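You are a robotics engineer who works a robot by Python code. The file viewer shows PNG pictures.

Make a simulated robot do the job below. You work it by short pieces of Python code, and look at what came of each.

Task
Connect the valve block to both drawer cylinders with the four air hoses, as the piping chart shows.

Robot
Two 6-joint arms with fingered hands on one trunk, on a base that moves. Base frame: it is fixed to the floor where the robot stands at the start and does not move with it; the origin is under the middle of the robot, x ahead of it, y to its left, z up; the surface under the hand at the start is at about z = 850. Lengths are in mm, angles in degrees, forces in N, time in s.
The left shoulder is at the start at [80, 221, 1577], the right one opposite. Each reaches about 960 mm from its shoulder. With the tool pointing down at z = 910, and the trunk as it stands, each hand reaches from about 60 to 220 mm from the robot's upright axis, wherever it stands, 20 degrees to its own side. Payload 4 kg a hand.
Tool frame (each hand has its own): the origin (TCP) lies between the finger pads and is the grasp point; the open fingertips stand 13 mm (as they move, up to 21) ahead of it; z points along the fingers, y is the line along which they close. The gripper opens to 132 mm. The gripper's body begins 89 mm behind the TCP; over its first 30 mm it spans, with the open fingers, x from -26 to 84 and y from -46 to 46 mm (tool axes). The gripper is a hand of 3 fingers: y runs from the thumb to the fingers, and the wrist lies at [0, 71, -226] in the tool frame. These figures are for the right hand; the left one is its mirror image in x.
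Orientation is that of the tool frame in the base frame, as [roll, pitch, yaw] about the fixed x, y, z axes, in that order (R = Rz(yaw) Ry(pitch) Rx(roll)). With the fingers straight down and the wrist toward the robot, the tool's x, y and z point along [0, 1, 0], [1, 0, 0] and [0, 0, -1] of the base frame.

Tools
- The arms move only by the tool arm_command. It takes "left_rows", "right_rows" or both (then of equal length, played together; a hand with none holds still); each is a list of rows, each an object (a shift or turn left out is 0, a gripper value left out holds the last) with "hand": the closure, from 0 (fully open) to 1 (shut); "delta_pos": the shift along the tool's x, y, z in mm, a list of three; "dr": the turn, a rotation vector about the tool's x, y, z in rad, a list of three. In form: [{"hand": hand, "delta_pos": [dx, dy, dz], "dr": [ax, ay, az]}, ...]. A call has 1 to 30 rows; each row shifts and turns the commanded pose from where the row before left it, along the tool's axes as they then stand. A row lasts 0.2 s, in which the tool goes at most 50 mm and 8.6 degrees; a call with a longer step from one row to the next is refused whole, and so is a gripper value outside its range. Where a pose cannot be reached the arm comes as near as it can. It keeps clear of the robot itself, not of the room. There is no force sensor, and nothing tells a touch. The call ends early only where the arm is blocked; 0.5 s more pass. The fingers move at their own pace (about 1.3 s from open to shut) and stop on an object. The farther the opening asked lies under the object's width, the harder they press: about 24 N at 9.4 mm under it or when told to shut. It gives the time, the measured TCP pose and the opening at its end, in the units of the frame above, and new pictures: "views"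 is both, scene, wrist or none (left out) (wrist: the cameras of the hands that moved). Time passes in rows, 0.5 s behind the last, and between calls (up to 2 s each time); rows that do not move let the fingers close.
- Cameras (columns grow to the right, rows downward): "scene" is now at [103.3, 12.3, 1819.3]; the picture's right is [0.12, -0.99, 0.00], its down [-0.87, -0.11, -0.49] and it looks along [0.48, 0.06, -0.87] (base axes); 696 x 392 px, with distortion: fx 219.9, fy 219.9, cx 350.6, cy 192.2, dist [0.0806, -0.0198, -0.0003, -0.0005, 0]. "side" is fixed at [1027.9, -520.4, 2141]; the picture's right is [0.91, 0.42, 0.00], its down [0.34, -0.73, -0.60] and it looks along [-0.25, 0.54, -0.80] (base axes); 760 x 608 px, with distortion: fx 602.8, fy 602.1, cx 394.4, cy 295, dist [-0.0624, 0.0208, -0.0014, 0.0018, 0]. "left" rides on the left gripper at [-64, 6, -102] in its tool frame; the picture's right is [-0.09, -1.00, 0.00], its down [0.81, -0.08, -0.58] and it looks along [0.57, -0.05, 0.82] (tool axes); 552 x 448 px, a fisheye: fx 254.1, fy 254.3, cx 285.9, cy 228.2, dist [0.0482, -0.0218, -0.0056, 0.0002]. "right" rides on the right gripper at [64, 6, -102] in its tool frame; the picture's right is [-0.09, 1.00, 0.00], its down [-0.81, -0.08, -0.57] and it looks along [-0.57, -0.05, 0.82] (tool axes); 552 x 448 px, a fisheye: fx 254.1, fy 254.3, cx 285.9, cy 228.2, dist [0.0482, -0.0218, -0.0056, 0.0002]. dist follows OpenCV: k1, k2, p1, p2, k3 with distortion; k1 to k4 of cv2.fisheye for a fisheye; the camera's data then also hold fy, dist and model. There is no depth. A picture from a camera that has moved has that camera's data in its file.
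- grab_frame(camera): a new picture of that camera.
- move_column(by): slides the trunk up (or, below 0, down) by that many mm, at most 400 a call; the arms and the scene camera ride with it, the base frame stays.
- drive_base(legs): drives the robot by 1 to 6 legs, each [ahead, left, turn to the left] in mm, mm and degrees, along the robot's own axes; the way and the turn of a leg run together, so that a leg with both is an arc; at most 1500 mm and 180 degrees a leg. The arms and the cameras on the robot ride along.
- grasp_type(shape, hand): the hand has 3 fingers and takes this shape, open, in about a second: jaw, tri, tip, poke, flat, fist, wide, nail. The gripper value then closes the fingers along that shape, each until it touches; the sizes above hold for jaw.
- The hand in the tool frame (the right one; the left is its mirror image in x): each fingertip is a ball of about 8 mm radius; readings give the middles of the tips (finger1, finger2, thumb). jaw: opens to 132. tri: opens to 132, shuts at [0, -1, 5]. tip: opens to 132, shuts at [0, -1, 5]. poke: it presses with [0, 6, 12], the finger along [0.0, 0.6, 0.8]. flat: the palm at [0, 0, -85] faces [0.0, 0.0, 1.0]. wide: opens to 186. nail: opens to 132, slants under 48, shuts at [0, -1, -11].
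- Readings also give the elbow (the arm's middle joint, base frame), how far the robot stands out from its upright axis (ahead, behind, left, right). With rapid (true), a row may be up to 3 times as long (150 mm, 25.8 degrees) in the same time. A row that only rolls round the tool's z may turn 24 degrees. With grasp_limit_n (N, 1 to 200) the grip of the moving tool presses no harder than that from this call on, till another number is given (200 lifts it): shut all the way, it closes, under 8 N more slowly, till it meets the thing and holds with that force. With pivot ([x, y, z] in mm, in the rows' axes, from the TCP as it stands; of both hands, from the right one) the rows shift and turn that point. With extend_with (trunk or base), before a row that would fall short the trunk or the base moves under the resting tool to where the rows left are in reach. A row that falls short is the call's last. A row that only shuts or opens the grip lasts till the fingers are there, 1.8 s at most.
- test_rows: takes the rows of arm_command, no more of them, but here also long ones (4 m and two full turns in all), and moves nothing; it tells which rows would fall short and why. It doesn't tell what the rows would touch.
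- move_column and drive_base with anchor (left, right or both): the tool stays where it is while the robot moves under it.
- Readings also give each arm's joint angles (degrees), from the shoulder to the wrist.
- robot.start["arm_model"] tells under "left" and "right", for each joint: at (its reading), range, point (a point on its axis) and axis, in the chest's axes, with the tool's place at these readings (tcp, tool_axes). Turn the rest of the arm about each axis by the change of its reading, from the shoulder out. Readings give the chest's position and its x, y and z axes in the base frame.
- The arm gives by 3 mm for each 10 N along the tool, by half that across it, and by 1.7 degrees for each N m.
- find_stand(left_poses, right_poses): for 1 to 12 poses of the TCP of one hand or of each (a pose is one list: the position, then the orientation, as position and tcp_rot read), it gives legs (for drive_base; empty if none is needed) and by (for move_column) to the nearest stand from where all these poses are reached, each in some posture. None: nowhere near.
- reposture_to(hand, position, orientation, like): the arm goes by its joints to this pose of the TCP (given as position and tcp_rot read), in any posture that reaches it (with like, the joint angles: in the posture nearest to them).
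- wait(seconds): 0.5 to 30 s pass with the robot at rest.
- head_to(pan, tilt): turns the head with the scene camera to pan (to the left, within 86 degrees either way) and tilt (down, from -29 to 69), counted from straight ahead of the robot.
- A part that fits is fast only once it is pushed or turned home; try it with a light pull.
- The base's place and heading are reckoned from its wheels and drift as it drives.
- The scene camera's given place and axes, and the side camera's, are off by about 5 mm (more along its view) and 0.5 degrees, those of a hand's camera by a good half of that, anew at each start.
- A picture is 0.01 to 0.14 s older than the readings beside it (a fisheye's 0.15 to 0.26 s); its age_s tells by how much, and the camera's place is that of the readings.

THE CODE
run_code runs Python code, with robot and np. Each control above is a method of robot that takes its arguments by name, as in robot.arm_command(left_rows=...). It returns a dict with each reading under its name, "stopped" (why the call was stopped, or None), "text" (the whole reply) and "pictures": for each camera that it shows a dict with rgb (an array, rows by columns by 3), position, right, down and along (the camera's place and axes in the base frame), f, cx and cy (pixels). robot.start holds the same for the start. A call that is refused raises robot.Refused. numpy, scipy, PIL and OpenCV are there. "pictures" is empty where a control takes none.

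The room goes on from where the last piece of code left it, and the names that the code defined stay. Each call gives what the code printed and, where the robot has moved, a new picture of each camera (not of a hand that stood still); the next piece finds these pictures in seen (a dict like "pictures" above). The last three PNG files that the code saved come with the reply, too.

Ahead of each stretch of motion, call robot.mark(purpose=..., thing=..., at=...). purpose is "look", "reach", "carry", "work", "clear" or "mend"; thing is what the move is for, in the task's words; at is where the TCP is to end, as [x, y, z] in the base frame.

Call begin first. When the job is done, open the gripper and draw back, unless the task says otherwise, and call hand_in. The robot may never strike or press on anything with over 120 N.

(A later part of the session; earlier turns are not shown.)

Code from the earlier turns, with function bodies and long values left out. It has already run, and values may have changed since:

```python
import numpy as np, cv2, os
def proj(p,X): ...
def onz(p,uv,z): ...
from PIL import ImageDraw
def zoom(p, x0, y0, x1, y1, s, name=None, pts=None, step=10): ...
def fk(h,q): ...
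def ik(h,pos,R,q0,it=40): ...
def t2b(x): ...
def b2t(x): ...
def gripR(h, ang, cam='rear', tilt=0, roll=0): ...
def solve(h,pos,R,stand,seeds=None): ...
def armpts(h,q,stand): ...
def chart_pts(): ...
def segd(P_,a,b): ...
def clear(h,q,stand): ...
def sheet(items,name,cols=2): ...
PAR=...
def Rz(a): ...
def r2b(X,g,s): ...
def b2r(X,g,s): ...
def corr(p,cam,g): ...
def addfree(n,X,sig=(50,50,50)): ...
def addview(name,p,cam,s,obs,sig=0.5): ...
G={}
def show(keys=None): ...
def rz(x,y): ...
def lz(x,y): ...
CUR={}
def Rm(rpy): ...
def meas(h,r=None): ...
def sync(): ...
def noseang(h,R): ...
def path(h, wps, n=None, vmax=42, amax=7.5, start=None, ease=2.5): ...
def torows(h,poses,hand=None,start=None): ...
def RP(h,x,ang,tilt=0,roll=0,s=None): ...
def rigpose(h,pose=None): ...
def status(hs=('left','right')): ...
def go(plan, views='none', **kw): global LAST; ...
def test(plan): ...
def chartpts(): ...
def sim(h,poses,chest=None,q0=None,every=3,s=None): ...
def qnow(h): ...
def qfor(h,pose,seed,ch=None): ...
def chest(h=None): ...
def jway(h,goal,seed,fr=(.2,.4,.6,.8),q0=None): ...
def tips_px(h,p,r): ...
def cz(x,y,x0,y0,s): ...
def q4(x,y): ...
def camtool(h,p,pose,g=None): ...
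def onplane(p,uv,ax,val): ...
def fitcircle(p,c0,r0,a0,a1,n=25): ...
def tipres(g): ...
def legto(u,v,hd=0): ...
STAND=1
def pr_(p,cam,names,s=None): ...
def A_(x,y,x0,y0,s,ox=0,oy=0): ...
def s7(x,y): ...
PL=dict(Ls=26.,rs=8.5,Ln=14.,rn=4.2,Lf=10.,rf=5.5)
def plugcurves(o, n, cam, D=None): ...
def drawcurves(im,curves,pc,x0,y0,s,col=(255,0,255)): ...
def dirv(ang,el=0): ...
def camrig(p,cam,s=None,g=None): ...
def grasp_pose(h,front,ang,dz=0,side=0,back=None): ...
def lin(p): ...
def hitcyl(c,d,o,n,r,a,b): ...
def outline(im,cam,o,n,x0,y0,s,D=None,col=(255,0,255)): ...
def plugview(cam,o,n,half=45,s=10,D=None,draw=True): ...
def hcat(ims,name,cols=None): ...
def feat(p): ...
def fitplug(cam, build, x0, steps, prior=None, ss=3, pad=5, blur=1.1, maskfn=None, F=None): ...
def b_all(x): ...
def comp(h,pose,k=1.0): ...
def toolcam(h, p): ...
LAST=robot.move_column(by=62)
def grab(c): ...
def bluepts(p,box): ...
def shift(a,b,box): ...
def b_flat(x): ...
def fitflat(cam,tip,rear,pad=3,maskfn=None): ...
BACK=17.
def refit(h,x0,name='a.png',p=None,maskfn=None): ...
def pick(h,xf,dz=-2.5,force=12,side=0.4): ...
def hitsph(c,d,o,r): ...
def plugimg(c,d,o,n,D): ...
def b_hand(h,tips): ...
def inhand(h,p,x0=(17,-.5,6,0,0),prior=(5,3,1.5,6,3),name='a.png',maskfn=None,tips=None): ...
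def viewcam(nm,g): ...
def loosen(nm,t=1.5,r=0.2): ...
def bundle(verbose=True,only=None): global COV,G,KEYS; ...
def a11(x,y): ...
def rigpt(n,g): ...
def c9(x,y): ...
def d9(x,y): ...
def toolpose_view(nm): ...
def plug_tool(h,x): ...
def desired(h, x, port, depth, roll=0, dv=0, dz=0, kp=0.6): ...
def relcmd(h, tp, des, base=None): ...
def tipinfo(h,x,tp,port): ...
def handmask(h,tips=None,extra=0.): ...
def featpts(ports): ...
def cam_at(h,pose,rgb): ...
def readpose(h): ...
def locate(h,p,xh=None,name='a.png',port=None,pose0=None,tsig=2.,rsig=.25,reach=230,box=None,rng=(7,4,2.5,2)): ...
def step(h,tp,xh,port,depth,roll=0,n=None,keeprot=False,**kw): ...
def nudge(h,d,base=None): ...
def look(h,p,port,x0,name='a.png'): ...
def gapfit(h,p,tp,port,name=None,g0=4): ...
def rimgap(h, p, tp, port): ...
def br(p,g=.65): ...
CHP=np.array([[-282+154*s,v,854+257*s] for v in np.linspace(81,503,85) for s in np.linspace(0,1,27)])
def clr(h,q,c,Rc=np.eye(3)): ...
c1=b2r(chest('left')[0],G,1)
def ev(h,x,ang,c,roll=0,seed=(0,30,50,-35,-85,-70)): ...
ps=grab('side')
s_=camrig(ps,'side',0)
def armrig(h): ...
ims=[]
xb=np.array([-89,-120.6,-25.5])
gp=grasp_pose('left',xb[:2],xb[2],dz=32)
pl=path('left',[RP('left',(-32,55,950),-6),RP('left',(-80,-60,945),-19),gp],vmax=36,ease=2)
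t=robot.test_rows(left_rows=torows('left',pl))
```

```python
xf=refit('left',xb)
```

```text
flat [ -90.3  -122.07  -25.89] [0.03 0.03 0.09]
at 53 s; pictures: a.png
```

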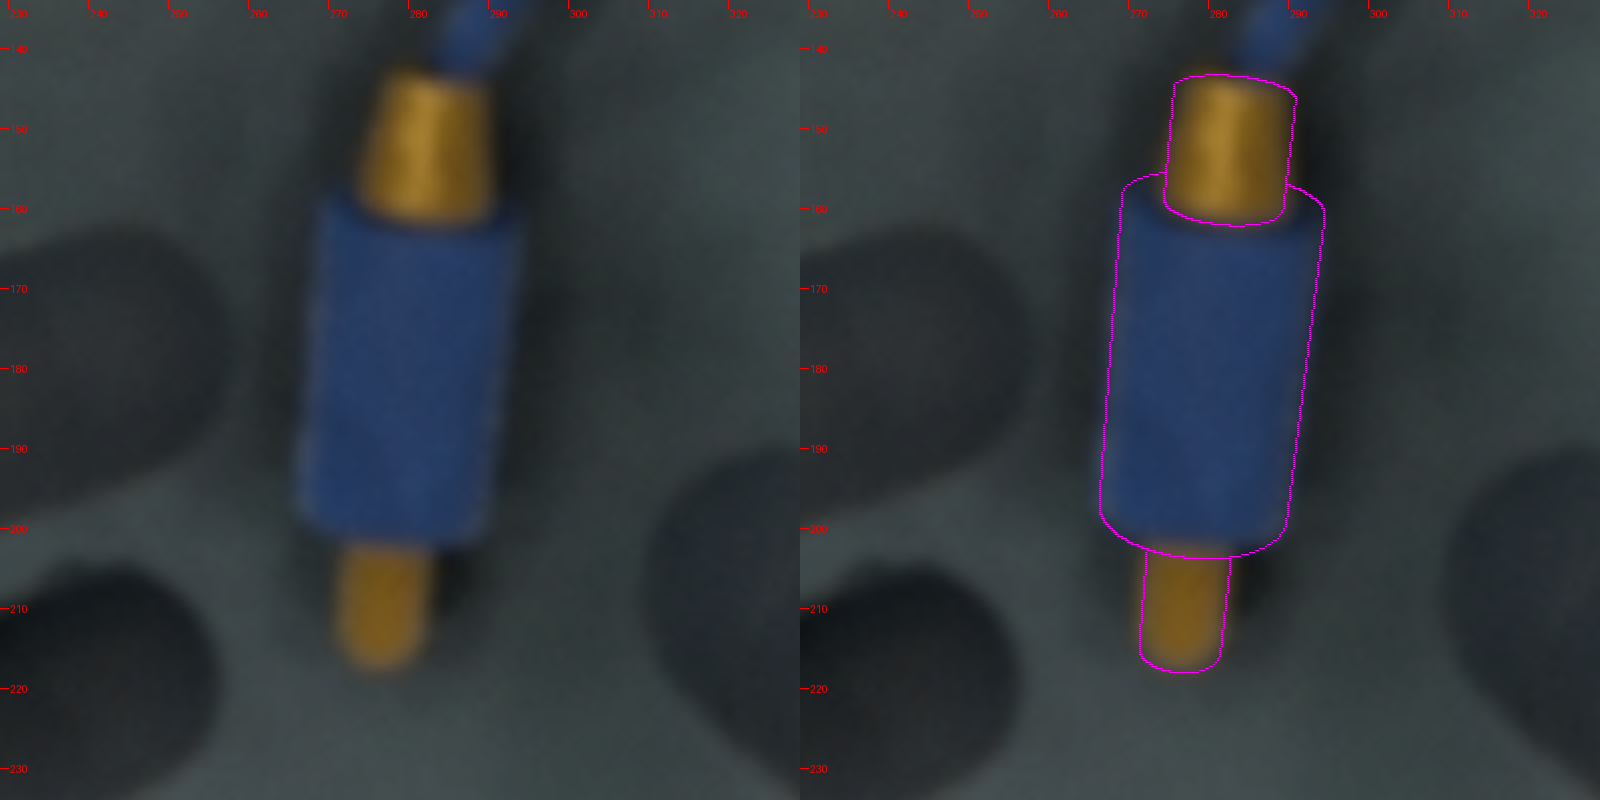

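```python
ZT=850.8
def b_flat(x): return np.array([x[0],x[1],ZT+PL['rs']]),dirv(x[2]),PL
def grasp_pose(h,front,ang,dz=0,side=0,back=None):
    R=gripR(h,ang);x=np.array([front[0],front[1],ZT+14+dz])-(BACK if back is None else back)*dirv(ang)+side*R[:,1]
    return RP(h,x,ang)
xf=refit('left',xf)
print(fitplug(camrig(seen['left'],'left'),lambda x:(np.array([x[0],x[1],x[3]+7.5]),dirv(x[2]),PL),[*xf,ZT],[.3,.3,1,.5]))
r=pick('left',xf,dz=-2.5)
```

```text
flat [ -89.62 -122.39  -25.95] [0.03 0.03 0.09]
(array([ -88.88, -122.73,  -25.98,  848.96]), array([0.08, 0.04, 0.08, 0.19]))
aim [-105.08 -115.31  862.3 ]
t 55.0 stopped None base [304.3, 13.5, 25.6] chest [309.0, 11.8, 1585.0]
left rig [-103.41 -115.99  864.3 ] -25.95 [0.22 0.  ] err [ 2.2  -0.91  0.75] [0.18, -0.36, -0.05] w 14.4 [[-11.9, 14.3, 4.3], [12.3, 14.3, 5.1], [-0.1, -16.4, 4.4]] [-47.7, -3.6, 0.0, 79.8, -37.0, -92.7, -64.4]
at 55 s; pictures: scene, left, side, a.png
```

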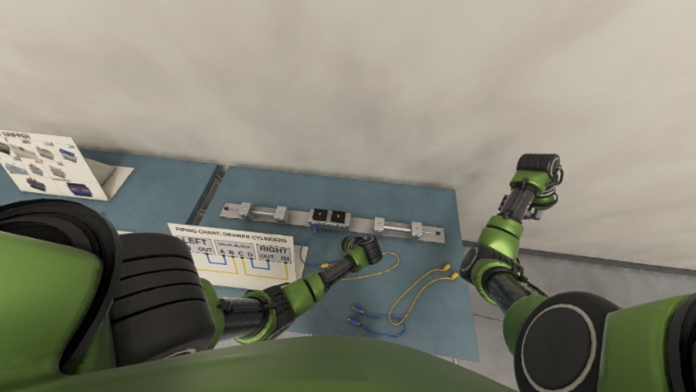

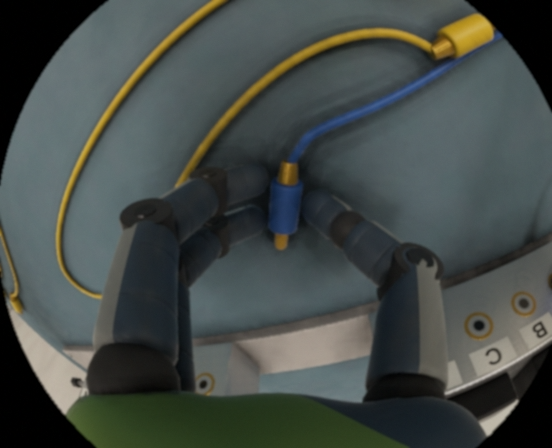

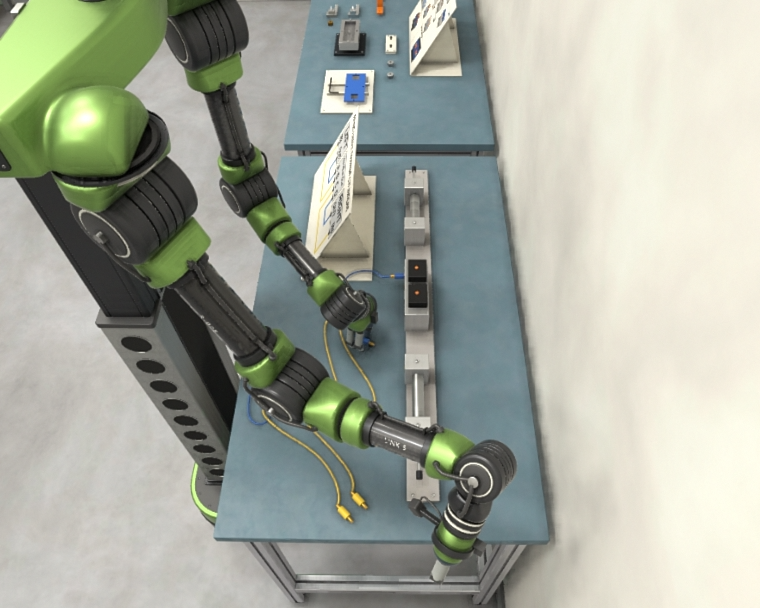

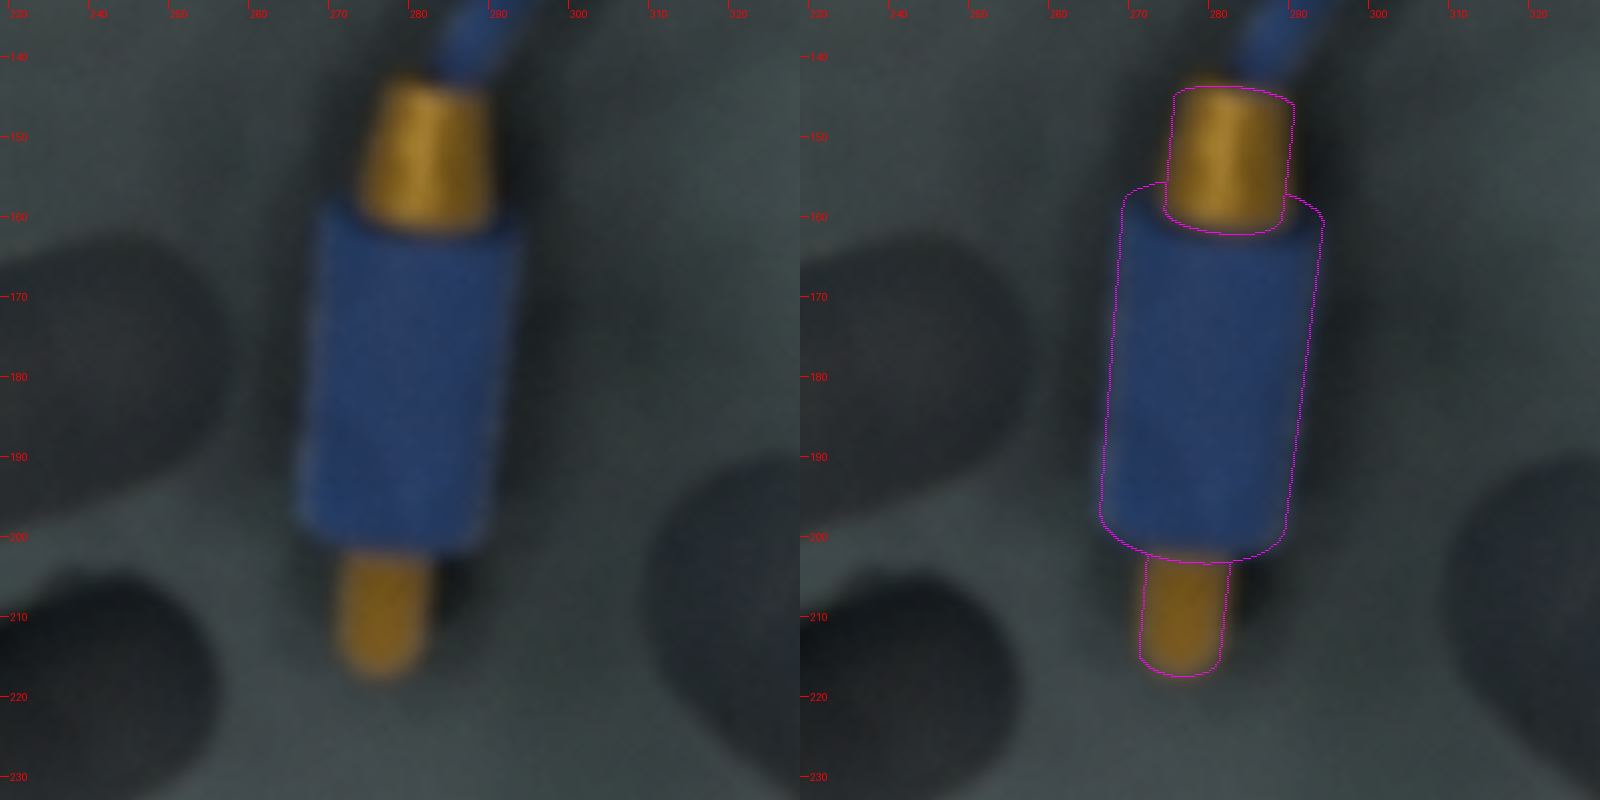

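```python
xh=inhand('left',seen['left'])
```

```text
in hand [ 14.96  -0.49   6.37   0.09  -1.22  15.36  15.16 -16.83] [0.12 0.03 0.16 0.08 0.24 0.47 0.78 0.46]
at 55 s; pictures: a.png
```

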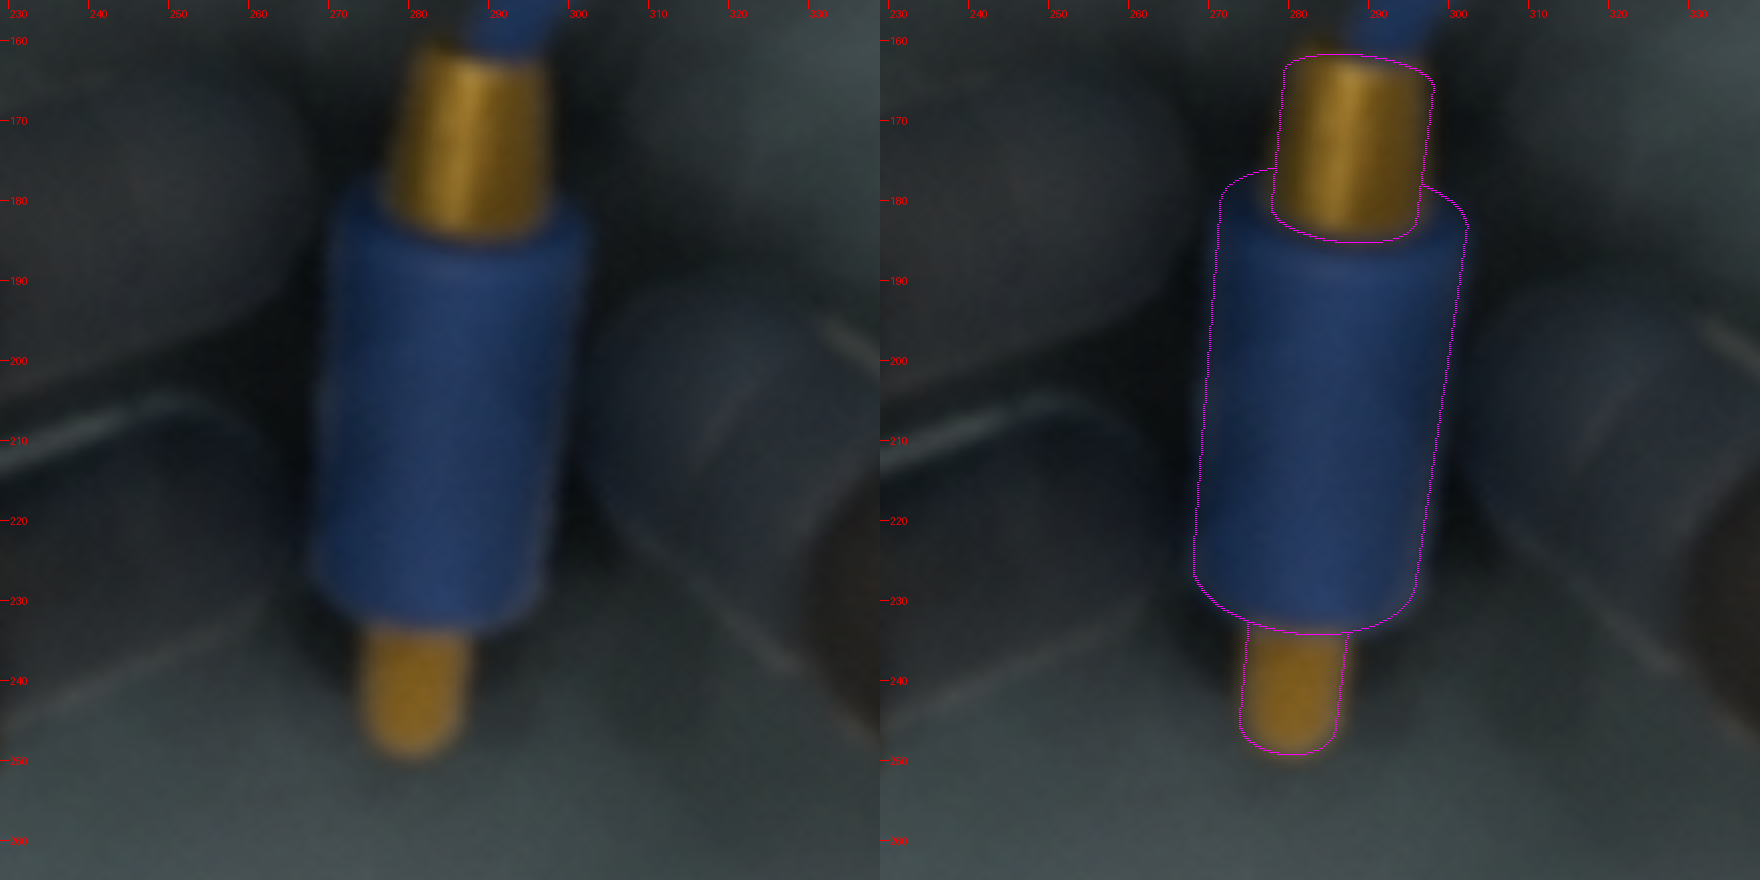

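```python
n_=dirv(xf[2]);c0=CUR['left']
a1=nudge('left',(*(-2.5*n_[:2]),1.5));a2=nudge('left',(*(-2.5*n_[:2]),0))
robot.mark(purpose='mend',thing='grip on the blue plug',at=[float(x) for x in a2[0]])
r=go({'left':([c0,a1,a2,a2,a2],[0.85,None,None,None,1.0])},grasp_limit_n=12)
xh=inhand('left',grab('left'))
```

```text
t 57.1 stopped None base [304.3, 13.5, 25.6] chest [309.3, 11.6, 1584.9]
left rig [-106.1  -115.83  863.1 ] -26.05 [0.18 0.14] err [ 2.2  -1.93 -0.45] [0.28, -0.26, -0.15] w 14.4 [[-12.4, 13.2, 3.8], [12.2, 13.0, 4.7], [0.2, -11.7, 1.4]] [-47.9, -4.0, 0.0, 80.2, -36.8, -92.7, -64.3]
in hand [ 17.35  -0.22   4.76  -5.57   0.24  13.52  14.33 -12.88] [0.11 0.03 0.14 0.09 0.21 0.08 0.23 0.1 ]
at 57 s; pictures: scene, left, side, a.png
```

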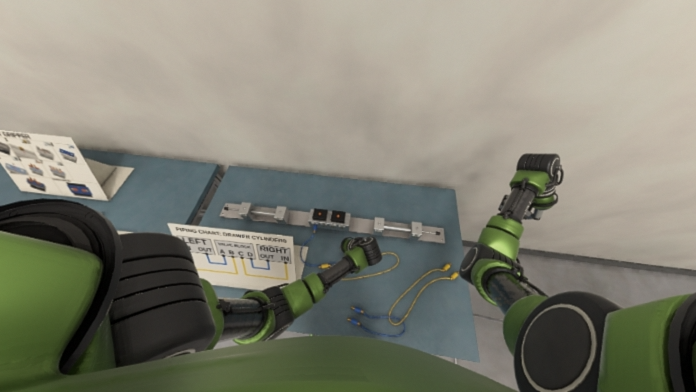

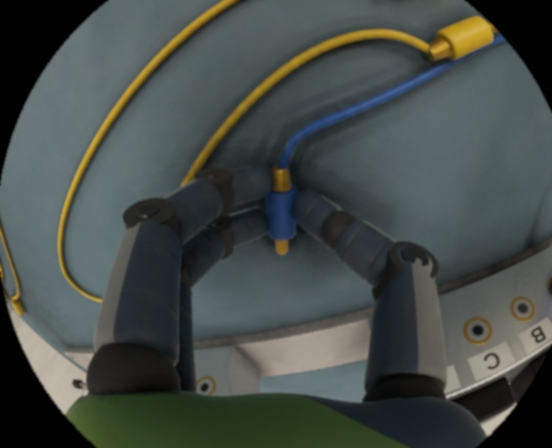

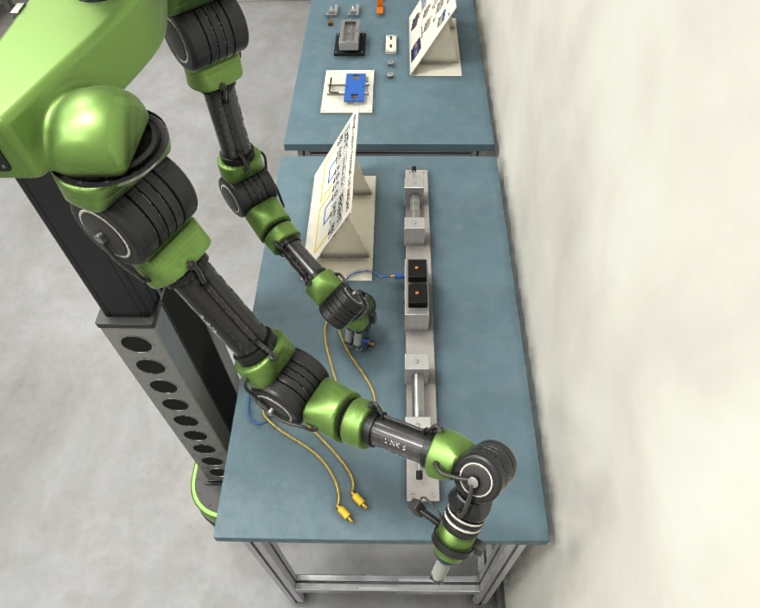

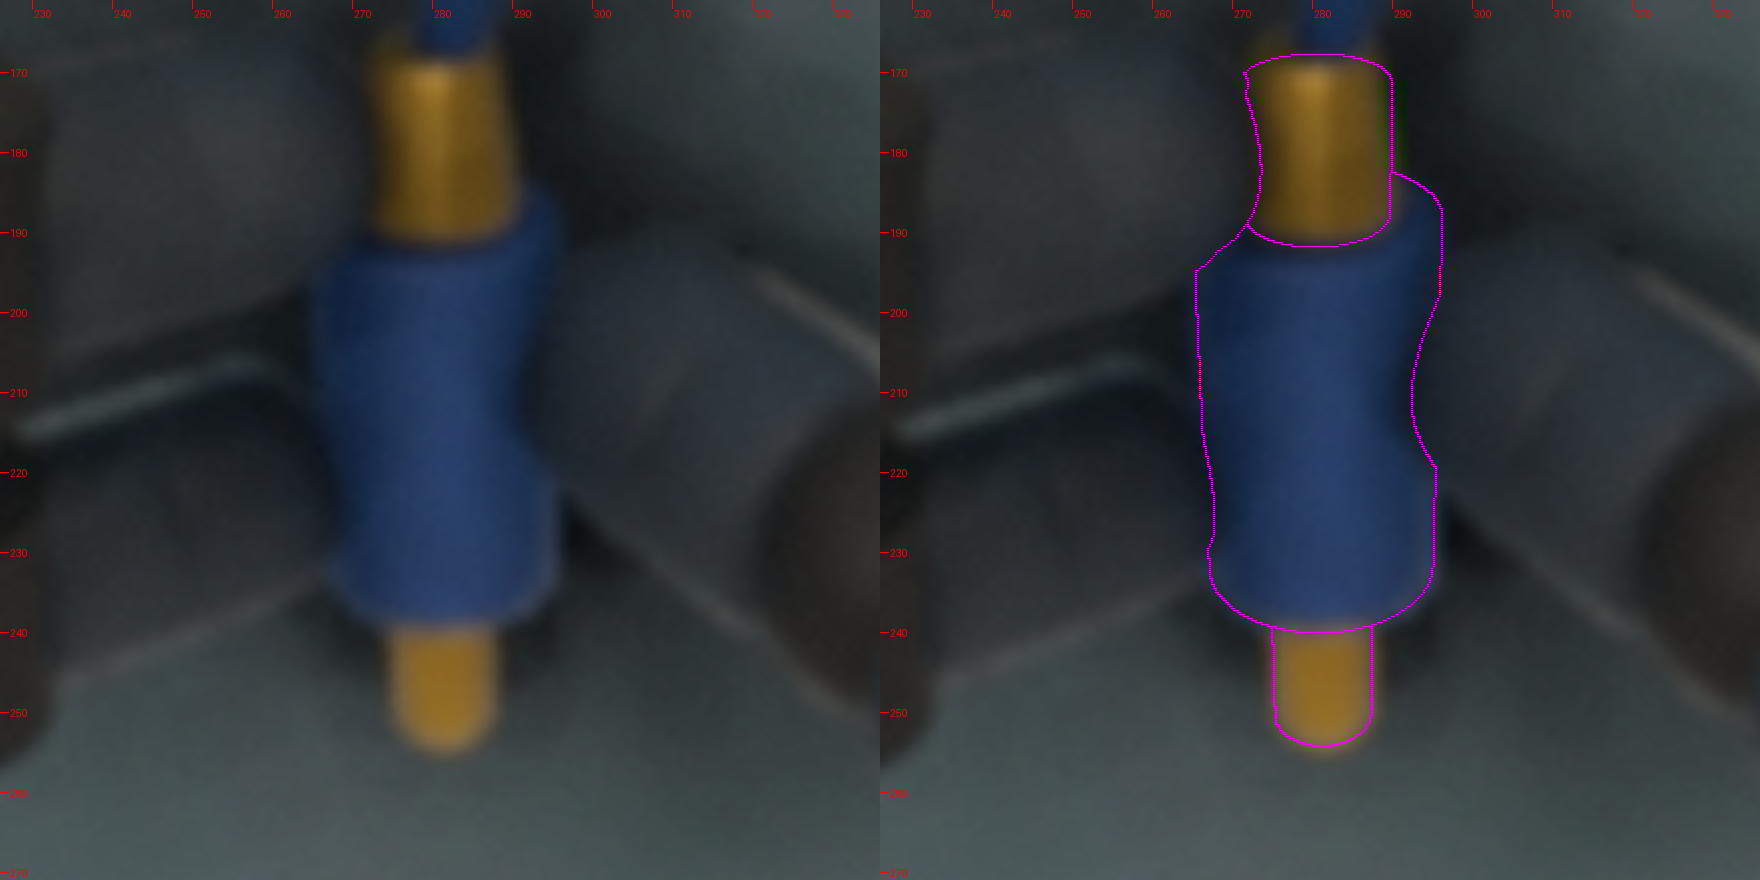

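```python
X=np.array([-85,-70,985.]);q=qnow('left')
for s in np.linspace(0,1,5):
    c=np.array([-438,-150,1584.])*(1-s)+s*np.array([-621,0,1584.]);q,e=ik('left',X-c,gripR('left',-12),q);print(q,round(e,1),clr('left',q,c))
leg=legto(-628,0);print(leg)
robot.mark(purpose='carry',thing='blue air hose from port A, to LEFT OUT',at=[float(x) for x in RP('left',(-17,220,907),0)[0]])
r=go({'left':(path('left',[RP('left',(-103,-110,905),-24),RP('left',X,-12)],vmax=30,ease=2),)})
LAST=robot.drive_base(legs=[leg],anchor='left');print(LAST['text'][:300]);sync();status()
print(b2r([*LAST['robot x, y, heading'][:2],0],G,1))
```

```text
[ -38.31   -7.26  103.92  -38.17 -111.91  -73.6 ] 0.0 ('hand', 108)
[ -38.46    1.75   94.38  -38.01 -111.58  -73.11] 0.0 ('hand', 108)
[ -38.58   11.     82.98  -37.48 -109.96  -71.61] 0.0 ('hand', 108)
[ -38.67   21.01   68.88  -36.65 -106.74  -68.94] 0.0 ('hand', 108)
[ -38.74   33.13   49.44  -35.57 -100.87  -64.44] 0.0 ('hand', 108)
[-182.6, 149.4, -0.2]
t 59.1 stopped None base [304.3, 13.5, 25.6] chest [309.5, 11.9, 1584.9]
left rig [-85.19 -72.17 985.8 ] -12.25 [-0.04 -0.2 ] err [ 0.76 -2.05  0.8 ] [-0.19, -0.05, -0.25] w 14.6 [[-12.4, 13.2, 3.8], [12.2, 13.0, 4.7], [0.2, -11.7, 1.4]] [-38.8, -7.1, 0.0, 104.2, -38.2, -112.1, -73.4]
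time_s: 64.6
left_position: [600.0, 234.0, 985.7]
left_tcp_rot: [179.9, 0.1, 13.4]
left_gripper_width: 12.2
left_shape: jaw
left_fingertips: [[-11.5, 11.5, 3.6], [12.6, 12.1, 4.0], [-0.4, -13.3, 3.0]]
left_joint angles: [-38.9, 32.8, 0.0, 50.4, -35.7, -101.4, -64.3]
left_elbow: [286.8, 246.6, 1289.0
t 64.6 stopped None base [76.1, 66.8, 24.9] chest [83.2, 68.1, 1585.5]
left rig [-83.4  -76.34 985.7 ] -11.95 [-0.12 -0.08] err [0. 0. 0.] [0.0, 0.0, 0.0] w 12.2 [[-11.5, 11.5, 3.6], [12.6, 12.1, 4.0], [-0.4, -13.3, 3.0]] [-38.9, 32.8, 0.0, 50.4, -35.7, -101.4, -64.3]
right rig [-109.72 -534.72 1077.4 ] -30.45 [-0.09  0.05] err [0. 0. 0.] [0.0, 0.0, 0.0] w 31.4 [[12.1, 23.7, 4.3], [-12.5, 24.1, 5.4], [0.7, -24.6, 4.6]] [27.7, 24.4, 0.0, 79.7, -41.1, -102.3, -97.3]
[-628.44   -3.11    0.  ]
at 65 s; pictures: scene, right, left, side
```

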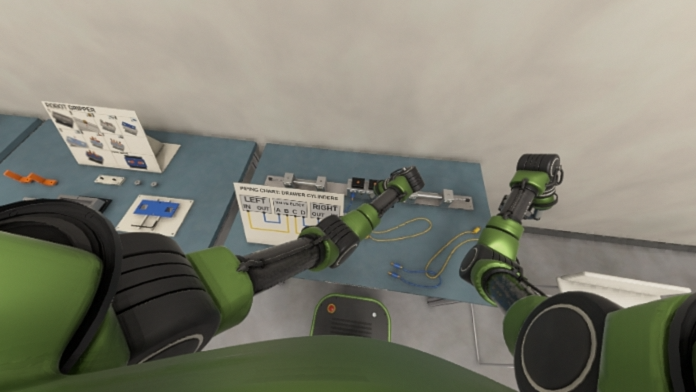

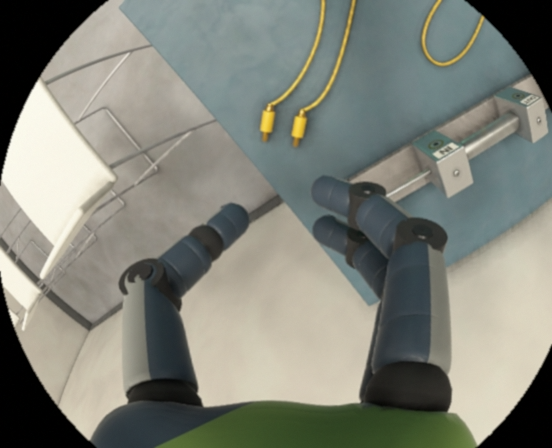

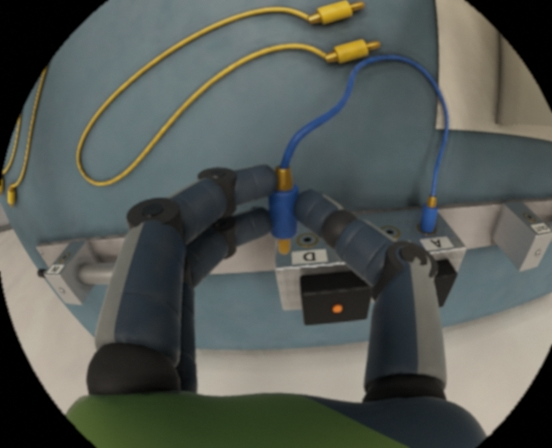

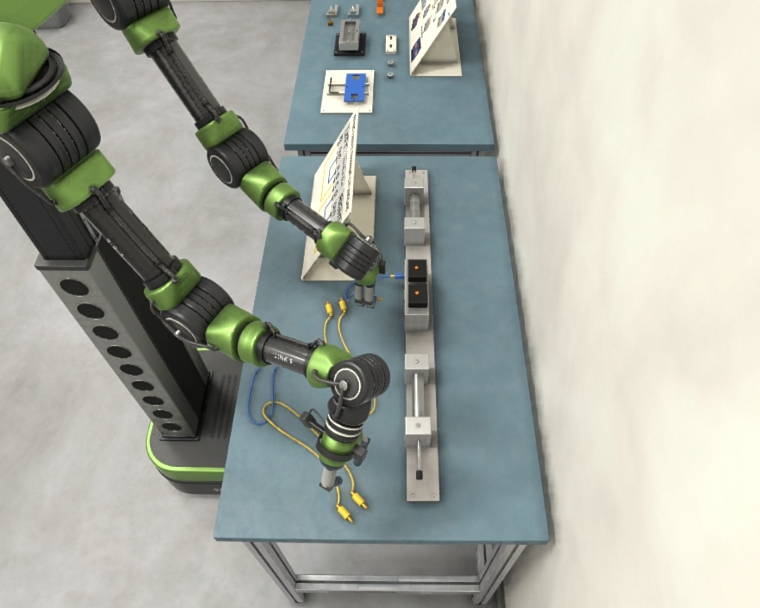

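```python
P8=dict(seen);L8=dict(LAST)
for k in('x','y','a'): PAR[k+'2']=(G[k+'1'],{'x':20,'y':20,'a':2}[k]);G[k+'2']=G[k+'1']
STAND=2
xh=inhand('left',P8['left'],x0=(17.5,-.3,5.5,-5,0),name=None)
zoom(br(P8['left'],.8),270,195,552,335,6.4,'a.png',pts=pr_(P8['left'],'left',['D','A','orR','V.fr','V.br','V.fl','Lo.s','Lo.fr','Lo.fl','D.Lrb','D.Llb','A.Llb']))
zoom(P8['right'],400,80,552,205,10,'b.png',pts=pr_(P8['right'],'right',['Ri.s','Ri.port','Ro.s','Ro.port','Ri.fr','Ri.fl','Ri.br','Ri.bl']))
hcat([zoom(br(P8['left'],.8),25,230,115,320,9,pts=pr_(P8['left'],'left',['Ro.s','Ro.port'])),zoom(P8['right'],245,85,335,175,9)],'c.png')
```

```text
in hand [ 17.68  -1.38   6.18  -5.86  -0.66  12.17  12.67 -14.11] [0.12 0.04 0.15 0.1  0.25 0.06 0.16 0.11]
at 65 s; pictures: a.png, b.png, c.png
```

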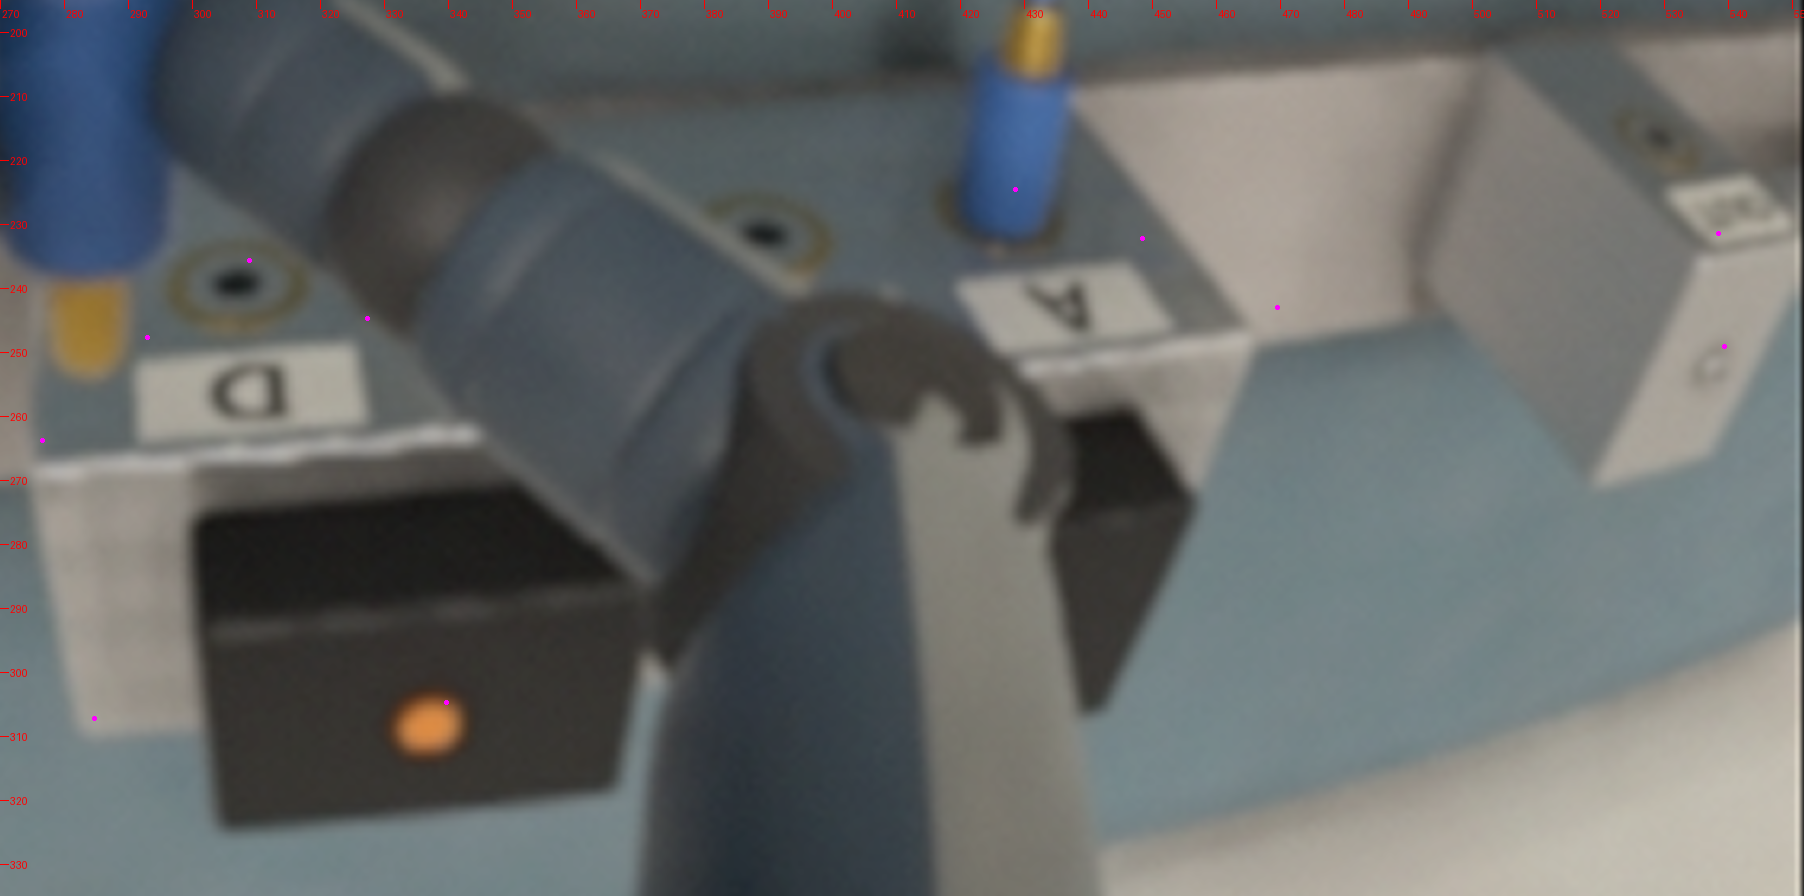

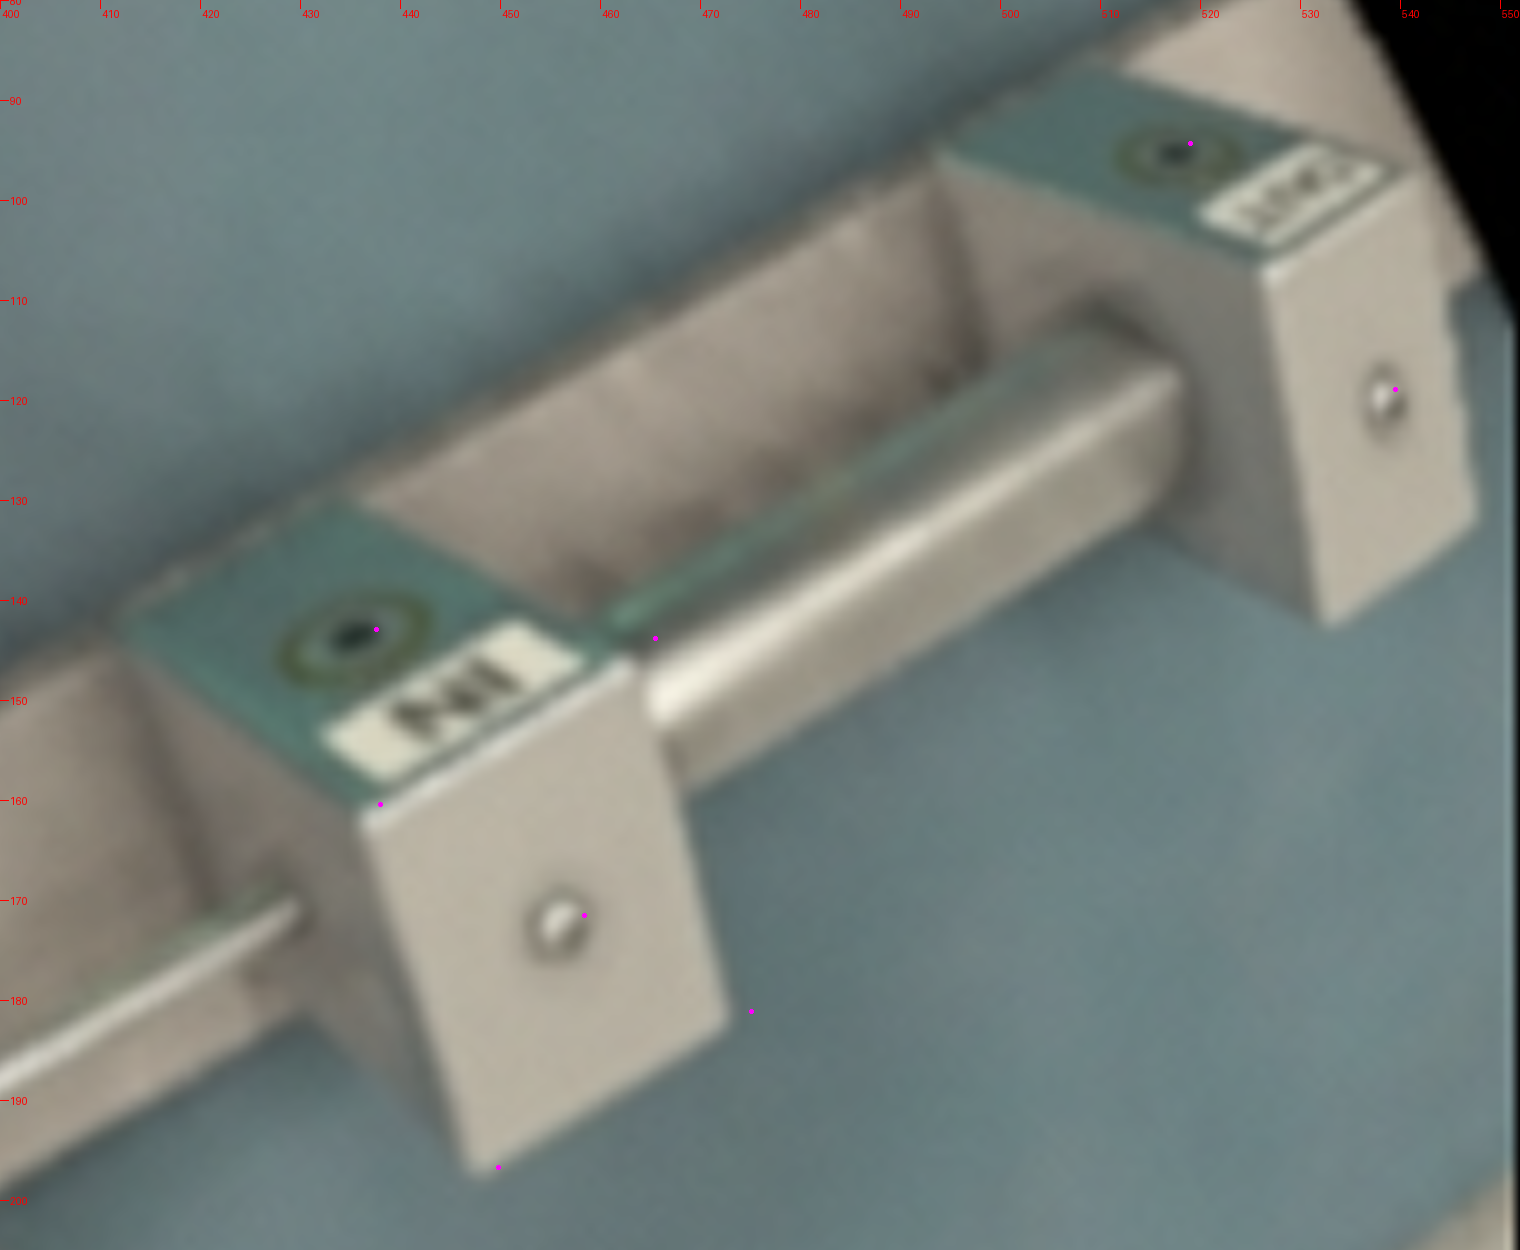

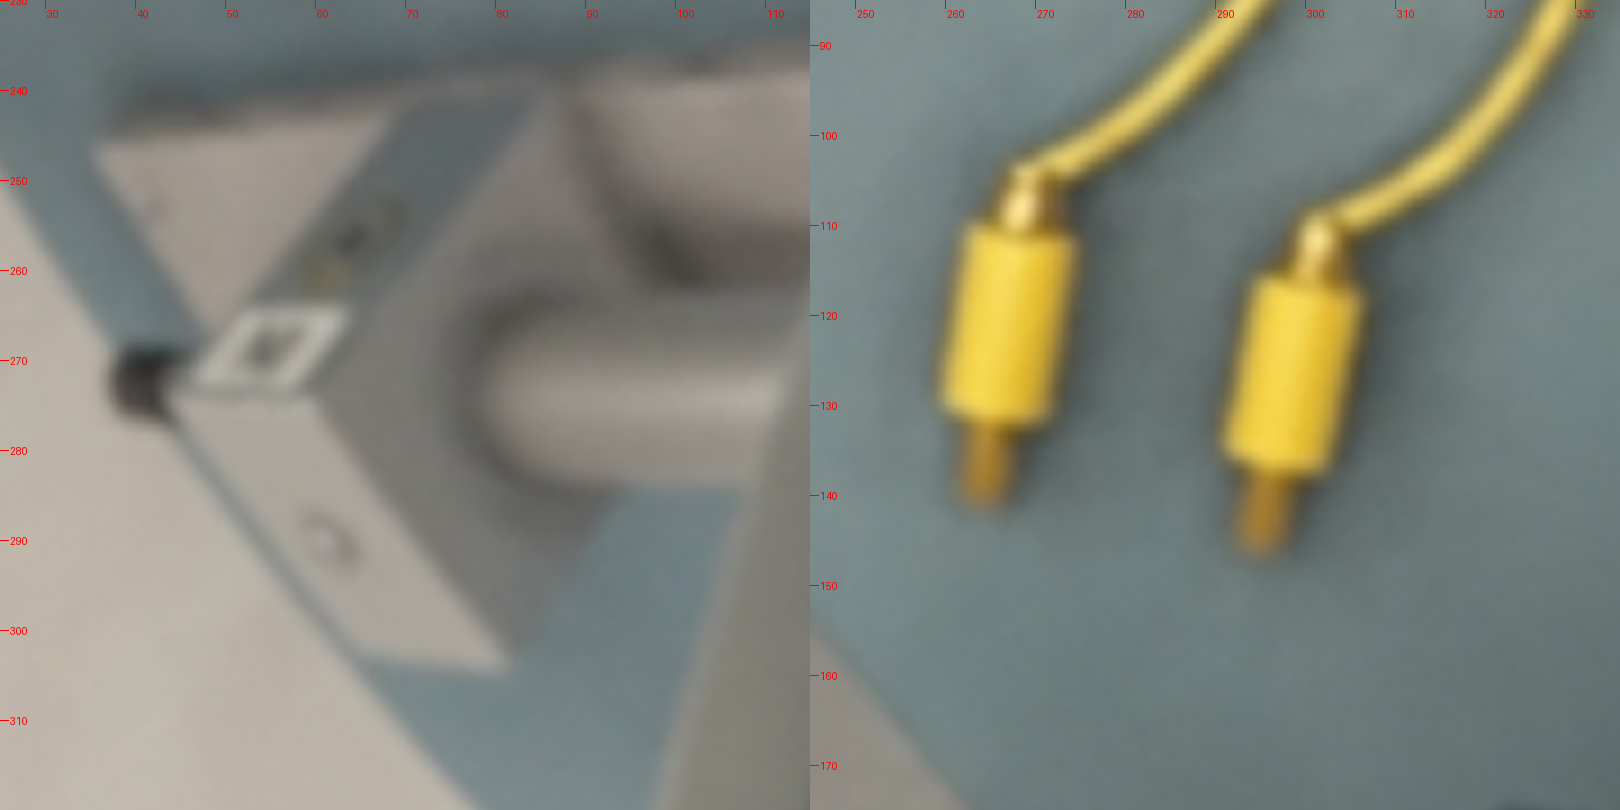

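```python
def a64(x,y): return (270+x/6.4,195+y/6.4)
def b10(x,y): return (400+x/10,80+y/10)
addview('left8',P8['left'],'left',2,{'D':a64(236,284),'B':a64(765,235),'orR':a64(430,725),'V.fr':a64(31,466),'V.br':a64(80,738),'V.fl':a64(1254,331),'D.Lrb':a64(133,359),'D.Llb':a64(356,342),'D.Llt':a64(370,422),'D.Lrt':a64(140,444),'A.Lrb':a64(955,282),'A.Llb':a64(1129,261),'A.Llt':a64(1177,326),
 'Lo.port':a64(1660,137),'Lo.s':a64(1712,368),'Lo.br':a64(1590,490),'Ri.s':(25+328/9,230+540/9),'Ri.port':(25+351/9,230+243/9),'Ri.bl':(25+513/9,230+675/9)},0.4)
addview('right8',P8['right'],'right',2,{'Ri.port':b10(354,638),'Ro.port':b10(1176,154),'Ri.s':b10(559,925),'Ro.s':b10(1385,403),'Ri.fr':b10(359,818),'Ri.br':b10(476,1180),'Ri.bl':b10(732,1021),'Ro.br':b10(1326,631),'Ro.fr':b10(1260,267),
 'Ri.Lrb':b10(317,738),'Ri.Llb':b10(519,618),'Ri.Llt':b10(590,661),'Ri.Lrt':b10(380,786),'Ro.Lrb':b10(1196,213),'Ro.Llb':b10(1313,143),'y2a':(245+(1294-810)/9,85+374/9),'y2b':(245+(1008-810)/9,85+322/9)},0.4)
loosen('left8');loosen('right8')
bundle(only=['left8','right8']);show(['zt','left_','right_','left8','right8','x2','y2','a2','ph','lz','cw','cz'])
print('gussets',onz(s_,[(319.5,257),(368.5,257),(371,194)],855))
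gus=np.array([[ -97+(-141+97)*s,v,855+235*s] for v in(150,434) for s in np.linspace(0,1,30)])
CHP=np.r_[np.array([[-282+154*s,v,854+257*s] for v in np.linspace(81,503,85) for s in np.linspace(0,1,27)]),gus]
def boxd(C,p,R,lo,hi):
    X=(C-p)@R;return np.linalg.norm(np.maximum(0,np.maximum(np.array(lo)-X,X-np.array(hi))),axis=1).min()
def cyld(C,a,b,r):
    d=b-a;L=np.linalg.norm(d);d=d/L;t=(C-a)@d;rad=np.linalg.norm(C-a-t[:,None]*d,axis=1)
    return np.hypot(np.maximum(rad-r,0),np.maximum(np.maximum(-t,t-L),0)).min()
def clr2(h,q,c,Rc):
    p,R,pts,axs=fk(h,q);Q=Rz(G[f'a{STAND}']);pts=b2r(pts@Rc.T+c,G,STAND);axs=axs@Rc.T@Q;p=b2r(Rc@p+c,G,STAND);R=Q.T@Rc@R;w=pts[4];f=(w-pts[3])/np.linalg.norm(w-pts[3]);C=CHP
    cb=((50,-9,-119),(85,21,-88)) if h=='right' else ((-85,-9,-119),(-50,21,-88))
    cl=dict(up=segd(C,pts[1],pts[2])-55,elb=segd(C,pts[2],pts[3])-55,fore=cyld(C,pts[3],w-77*f,28),green=cyld(C,w-78*f,w,38),wr=cyld(C,w-40*axs[4],w+40*axs[4],38),
            hand=min(segd(C,w,p+R@[0,0,-110])-38,boxd(C,p,R,(-28,-58,-140),(28,58,13))),cam=boxd(C,p,R,*cb))
    k=min(cl,key=cl.get);return k,cl[k]
def sim(h,poses,ch=None,q0=None,every=3):
    c,Rc=ch or chest(h);q=qnow(h) if q0 is None else q0;worst=(None,1e9)
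    for i,(p,R) in enumerate(poses):
        q,e=ik(h,(p-c)@Rc,Rc.T@R,q);k,d=clr2(h,q,c,Rc)
        if i%every==0 or i==len(poses)-1 or e>1 or d<15: print(i,b2r(p,G,STAND).round(0),q.round(0),'err %.1f'%e,'chart',k,round(d))
    return q
def R2B(pose): return r2b(pose[0],G,STAND),Rz(G[f'a{STAND}'])@pose[1]
xh=np.array([17.5,-1.3,5.6,-5.9,-.5])
des=desired('left',xh,'Lo.port',-6,roll=-15,dz=1);print(des[0])
pl=path('left',[RP('left',(-48,30,992),-8,roll=-5),RP('left',(-24,125,978),-6,roll=-11),RP('left',(-34,200,952),-6,roll=-15),R2B(des)],vmax=32,ease=2.5)
q=sim('left',pl+[R2B(desired('left',xh,'Lo.port',d,roll=-15)) for d in(-1,13,21)],every=1)
test({'left':(pl,)})
```

```text
left8 rms 0.29 {'V.br': [0.6, -0.2], 'V.fl': [1.1, -0.0], 'A.Llt': [0.1, 0.6]}
right8 rms 0.23 {'Ro.Lrb': [-0.7, 0.3]}
zt=852.89(1.91)  ph=48.87(0.81)  left_t0=2.31(0.41)  left_r0=0.05(0.14)  left_t1=5.96(0.57)  left_r1=-0.02(0.12)  left_t2=-1.09(1.65)  left_r2=-0.18(0.12)  right_t0=4.33(0.49)  right_r0=0.11(0.18)  right_t1=-1.06(0.59)  right_r1=-0.04(0.16)  right_t2=-6.76(1.84)  right_r2=-0.09(0.15)  y2a_u=-98.60(0.47)  y2a_v=-517.55(0.53)  y2a_z=860.98(1.98)  y2b_u=-128.01(0.49)  y2b_v=-545.80(0.58)  y2b_z=860.69(1.99)  lz0=15.49(0.25)  lz1=31.94(0.26)  cw=15.72(0.19)  cz0=15.59(0.36)  cz1=32.30(0.35)  x2=646.25(1.60)  y2=337.18(1.24)  a2=25.14(0.18)  left8:t0=-0.55(1.29)  left8:r0=-0.01(0.13)  left8:t1=-0.98(1.26)  left8:r1=0.09(0.17)  left8:t2=-0.42(0.85)  left8:r2=-0.09(0.16)  right8:t0=0.53(1.29)  right8:r0=-0.05(0.15)  right8:t1=0.99(1.26)  right8:r1=-0.08(0.18)  right8:t2=0.48(1.05)  right8:r2=-0.02(0.16)
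gussets [[-236.24  162.96  855.  ]
 [ -98.82  163.41  855.  ]
 [ -99.78  415.88  855.  ]]
[-36.71 221.93 908.08]
0 [-82. -65. 987.] [ -38.   32.   52.  -35. -101.  -66.] err 0.0 chart hand 88
1 [-74. -45. 989.] [ -35.   31.   55.  -35. -101.  -68.] err 0.0 chart hand 72
2 [-64. -16. 991.] [ -32.   29.   59.  -35. -101.  -71.] err 0.0 chart hand 56
3 [-54.  13. 992.] [ -28.   27.   61.  -34. -100.  -73.] err 0.0 chart cam 38
4 [-44.  43. 992.] [-24.  26.  63. -33. -98. -76.] err 0.0 chart cam 7
5 [-35.  72. 988.] [-20.  25.  64. -31. -96. -79.] err 0.0 chart cam 8
6 [-28. 102. 983.] [-16.  25.  64. -30. -94. -81.] err 0.0 chart cam 17
7 [-23. 132. 977.] [-12.  24.  64. -28. -91. -84.] err 0.0 chart cam 25
8 [-26. 162. 969.] [ -8.  23.  65. -27. -89. -87.] err 0.0 chart cam 26
9 [-32. 190. 958.] [ -4.  22.  66. -26. -87. -90.] err 0.0 chart cam 27
10 [-35. 211. 937.] [ -2.  21.  62. -25. -82. -91.] err 0.0 chart green 34
11 [-36. 220. 917.] [ -1.  21.  58. -25. -78. -90.] err 0.0 chart green 19
12 [-37. 222. 908.] [ -0.  22.  56. -25. -76. -89.] err 0.0 chart green 12
13 [-32. 222. 907.] [ -0.  23.  54. -26. -75. -89.] err 0.0 chart green 13
14 [-18. 222. 907.] [ -0.  26.  49. -26. -74. -88.] err 0.0 chart green 24
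15 [-10. 222. 907.] [ -0.  28.  46. -26. -72. -88.] err 0.0 chart green 32
every row is in reach
left fingertips at the last pose, as now bent (base frame): [[511.0, 508.0, 907.0], [533.0, 516.0, 907.0], [514.0, 535.0, 902.0]]
at 65 s; pictures: scene, side
```

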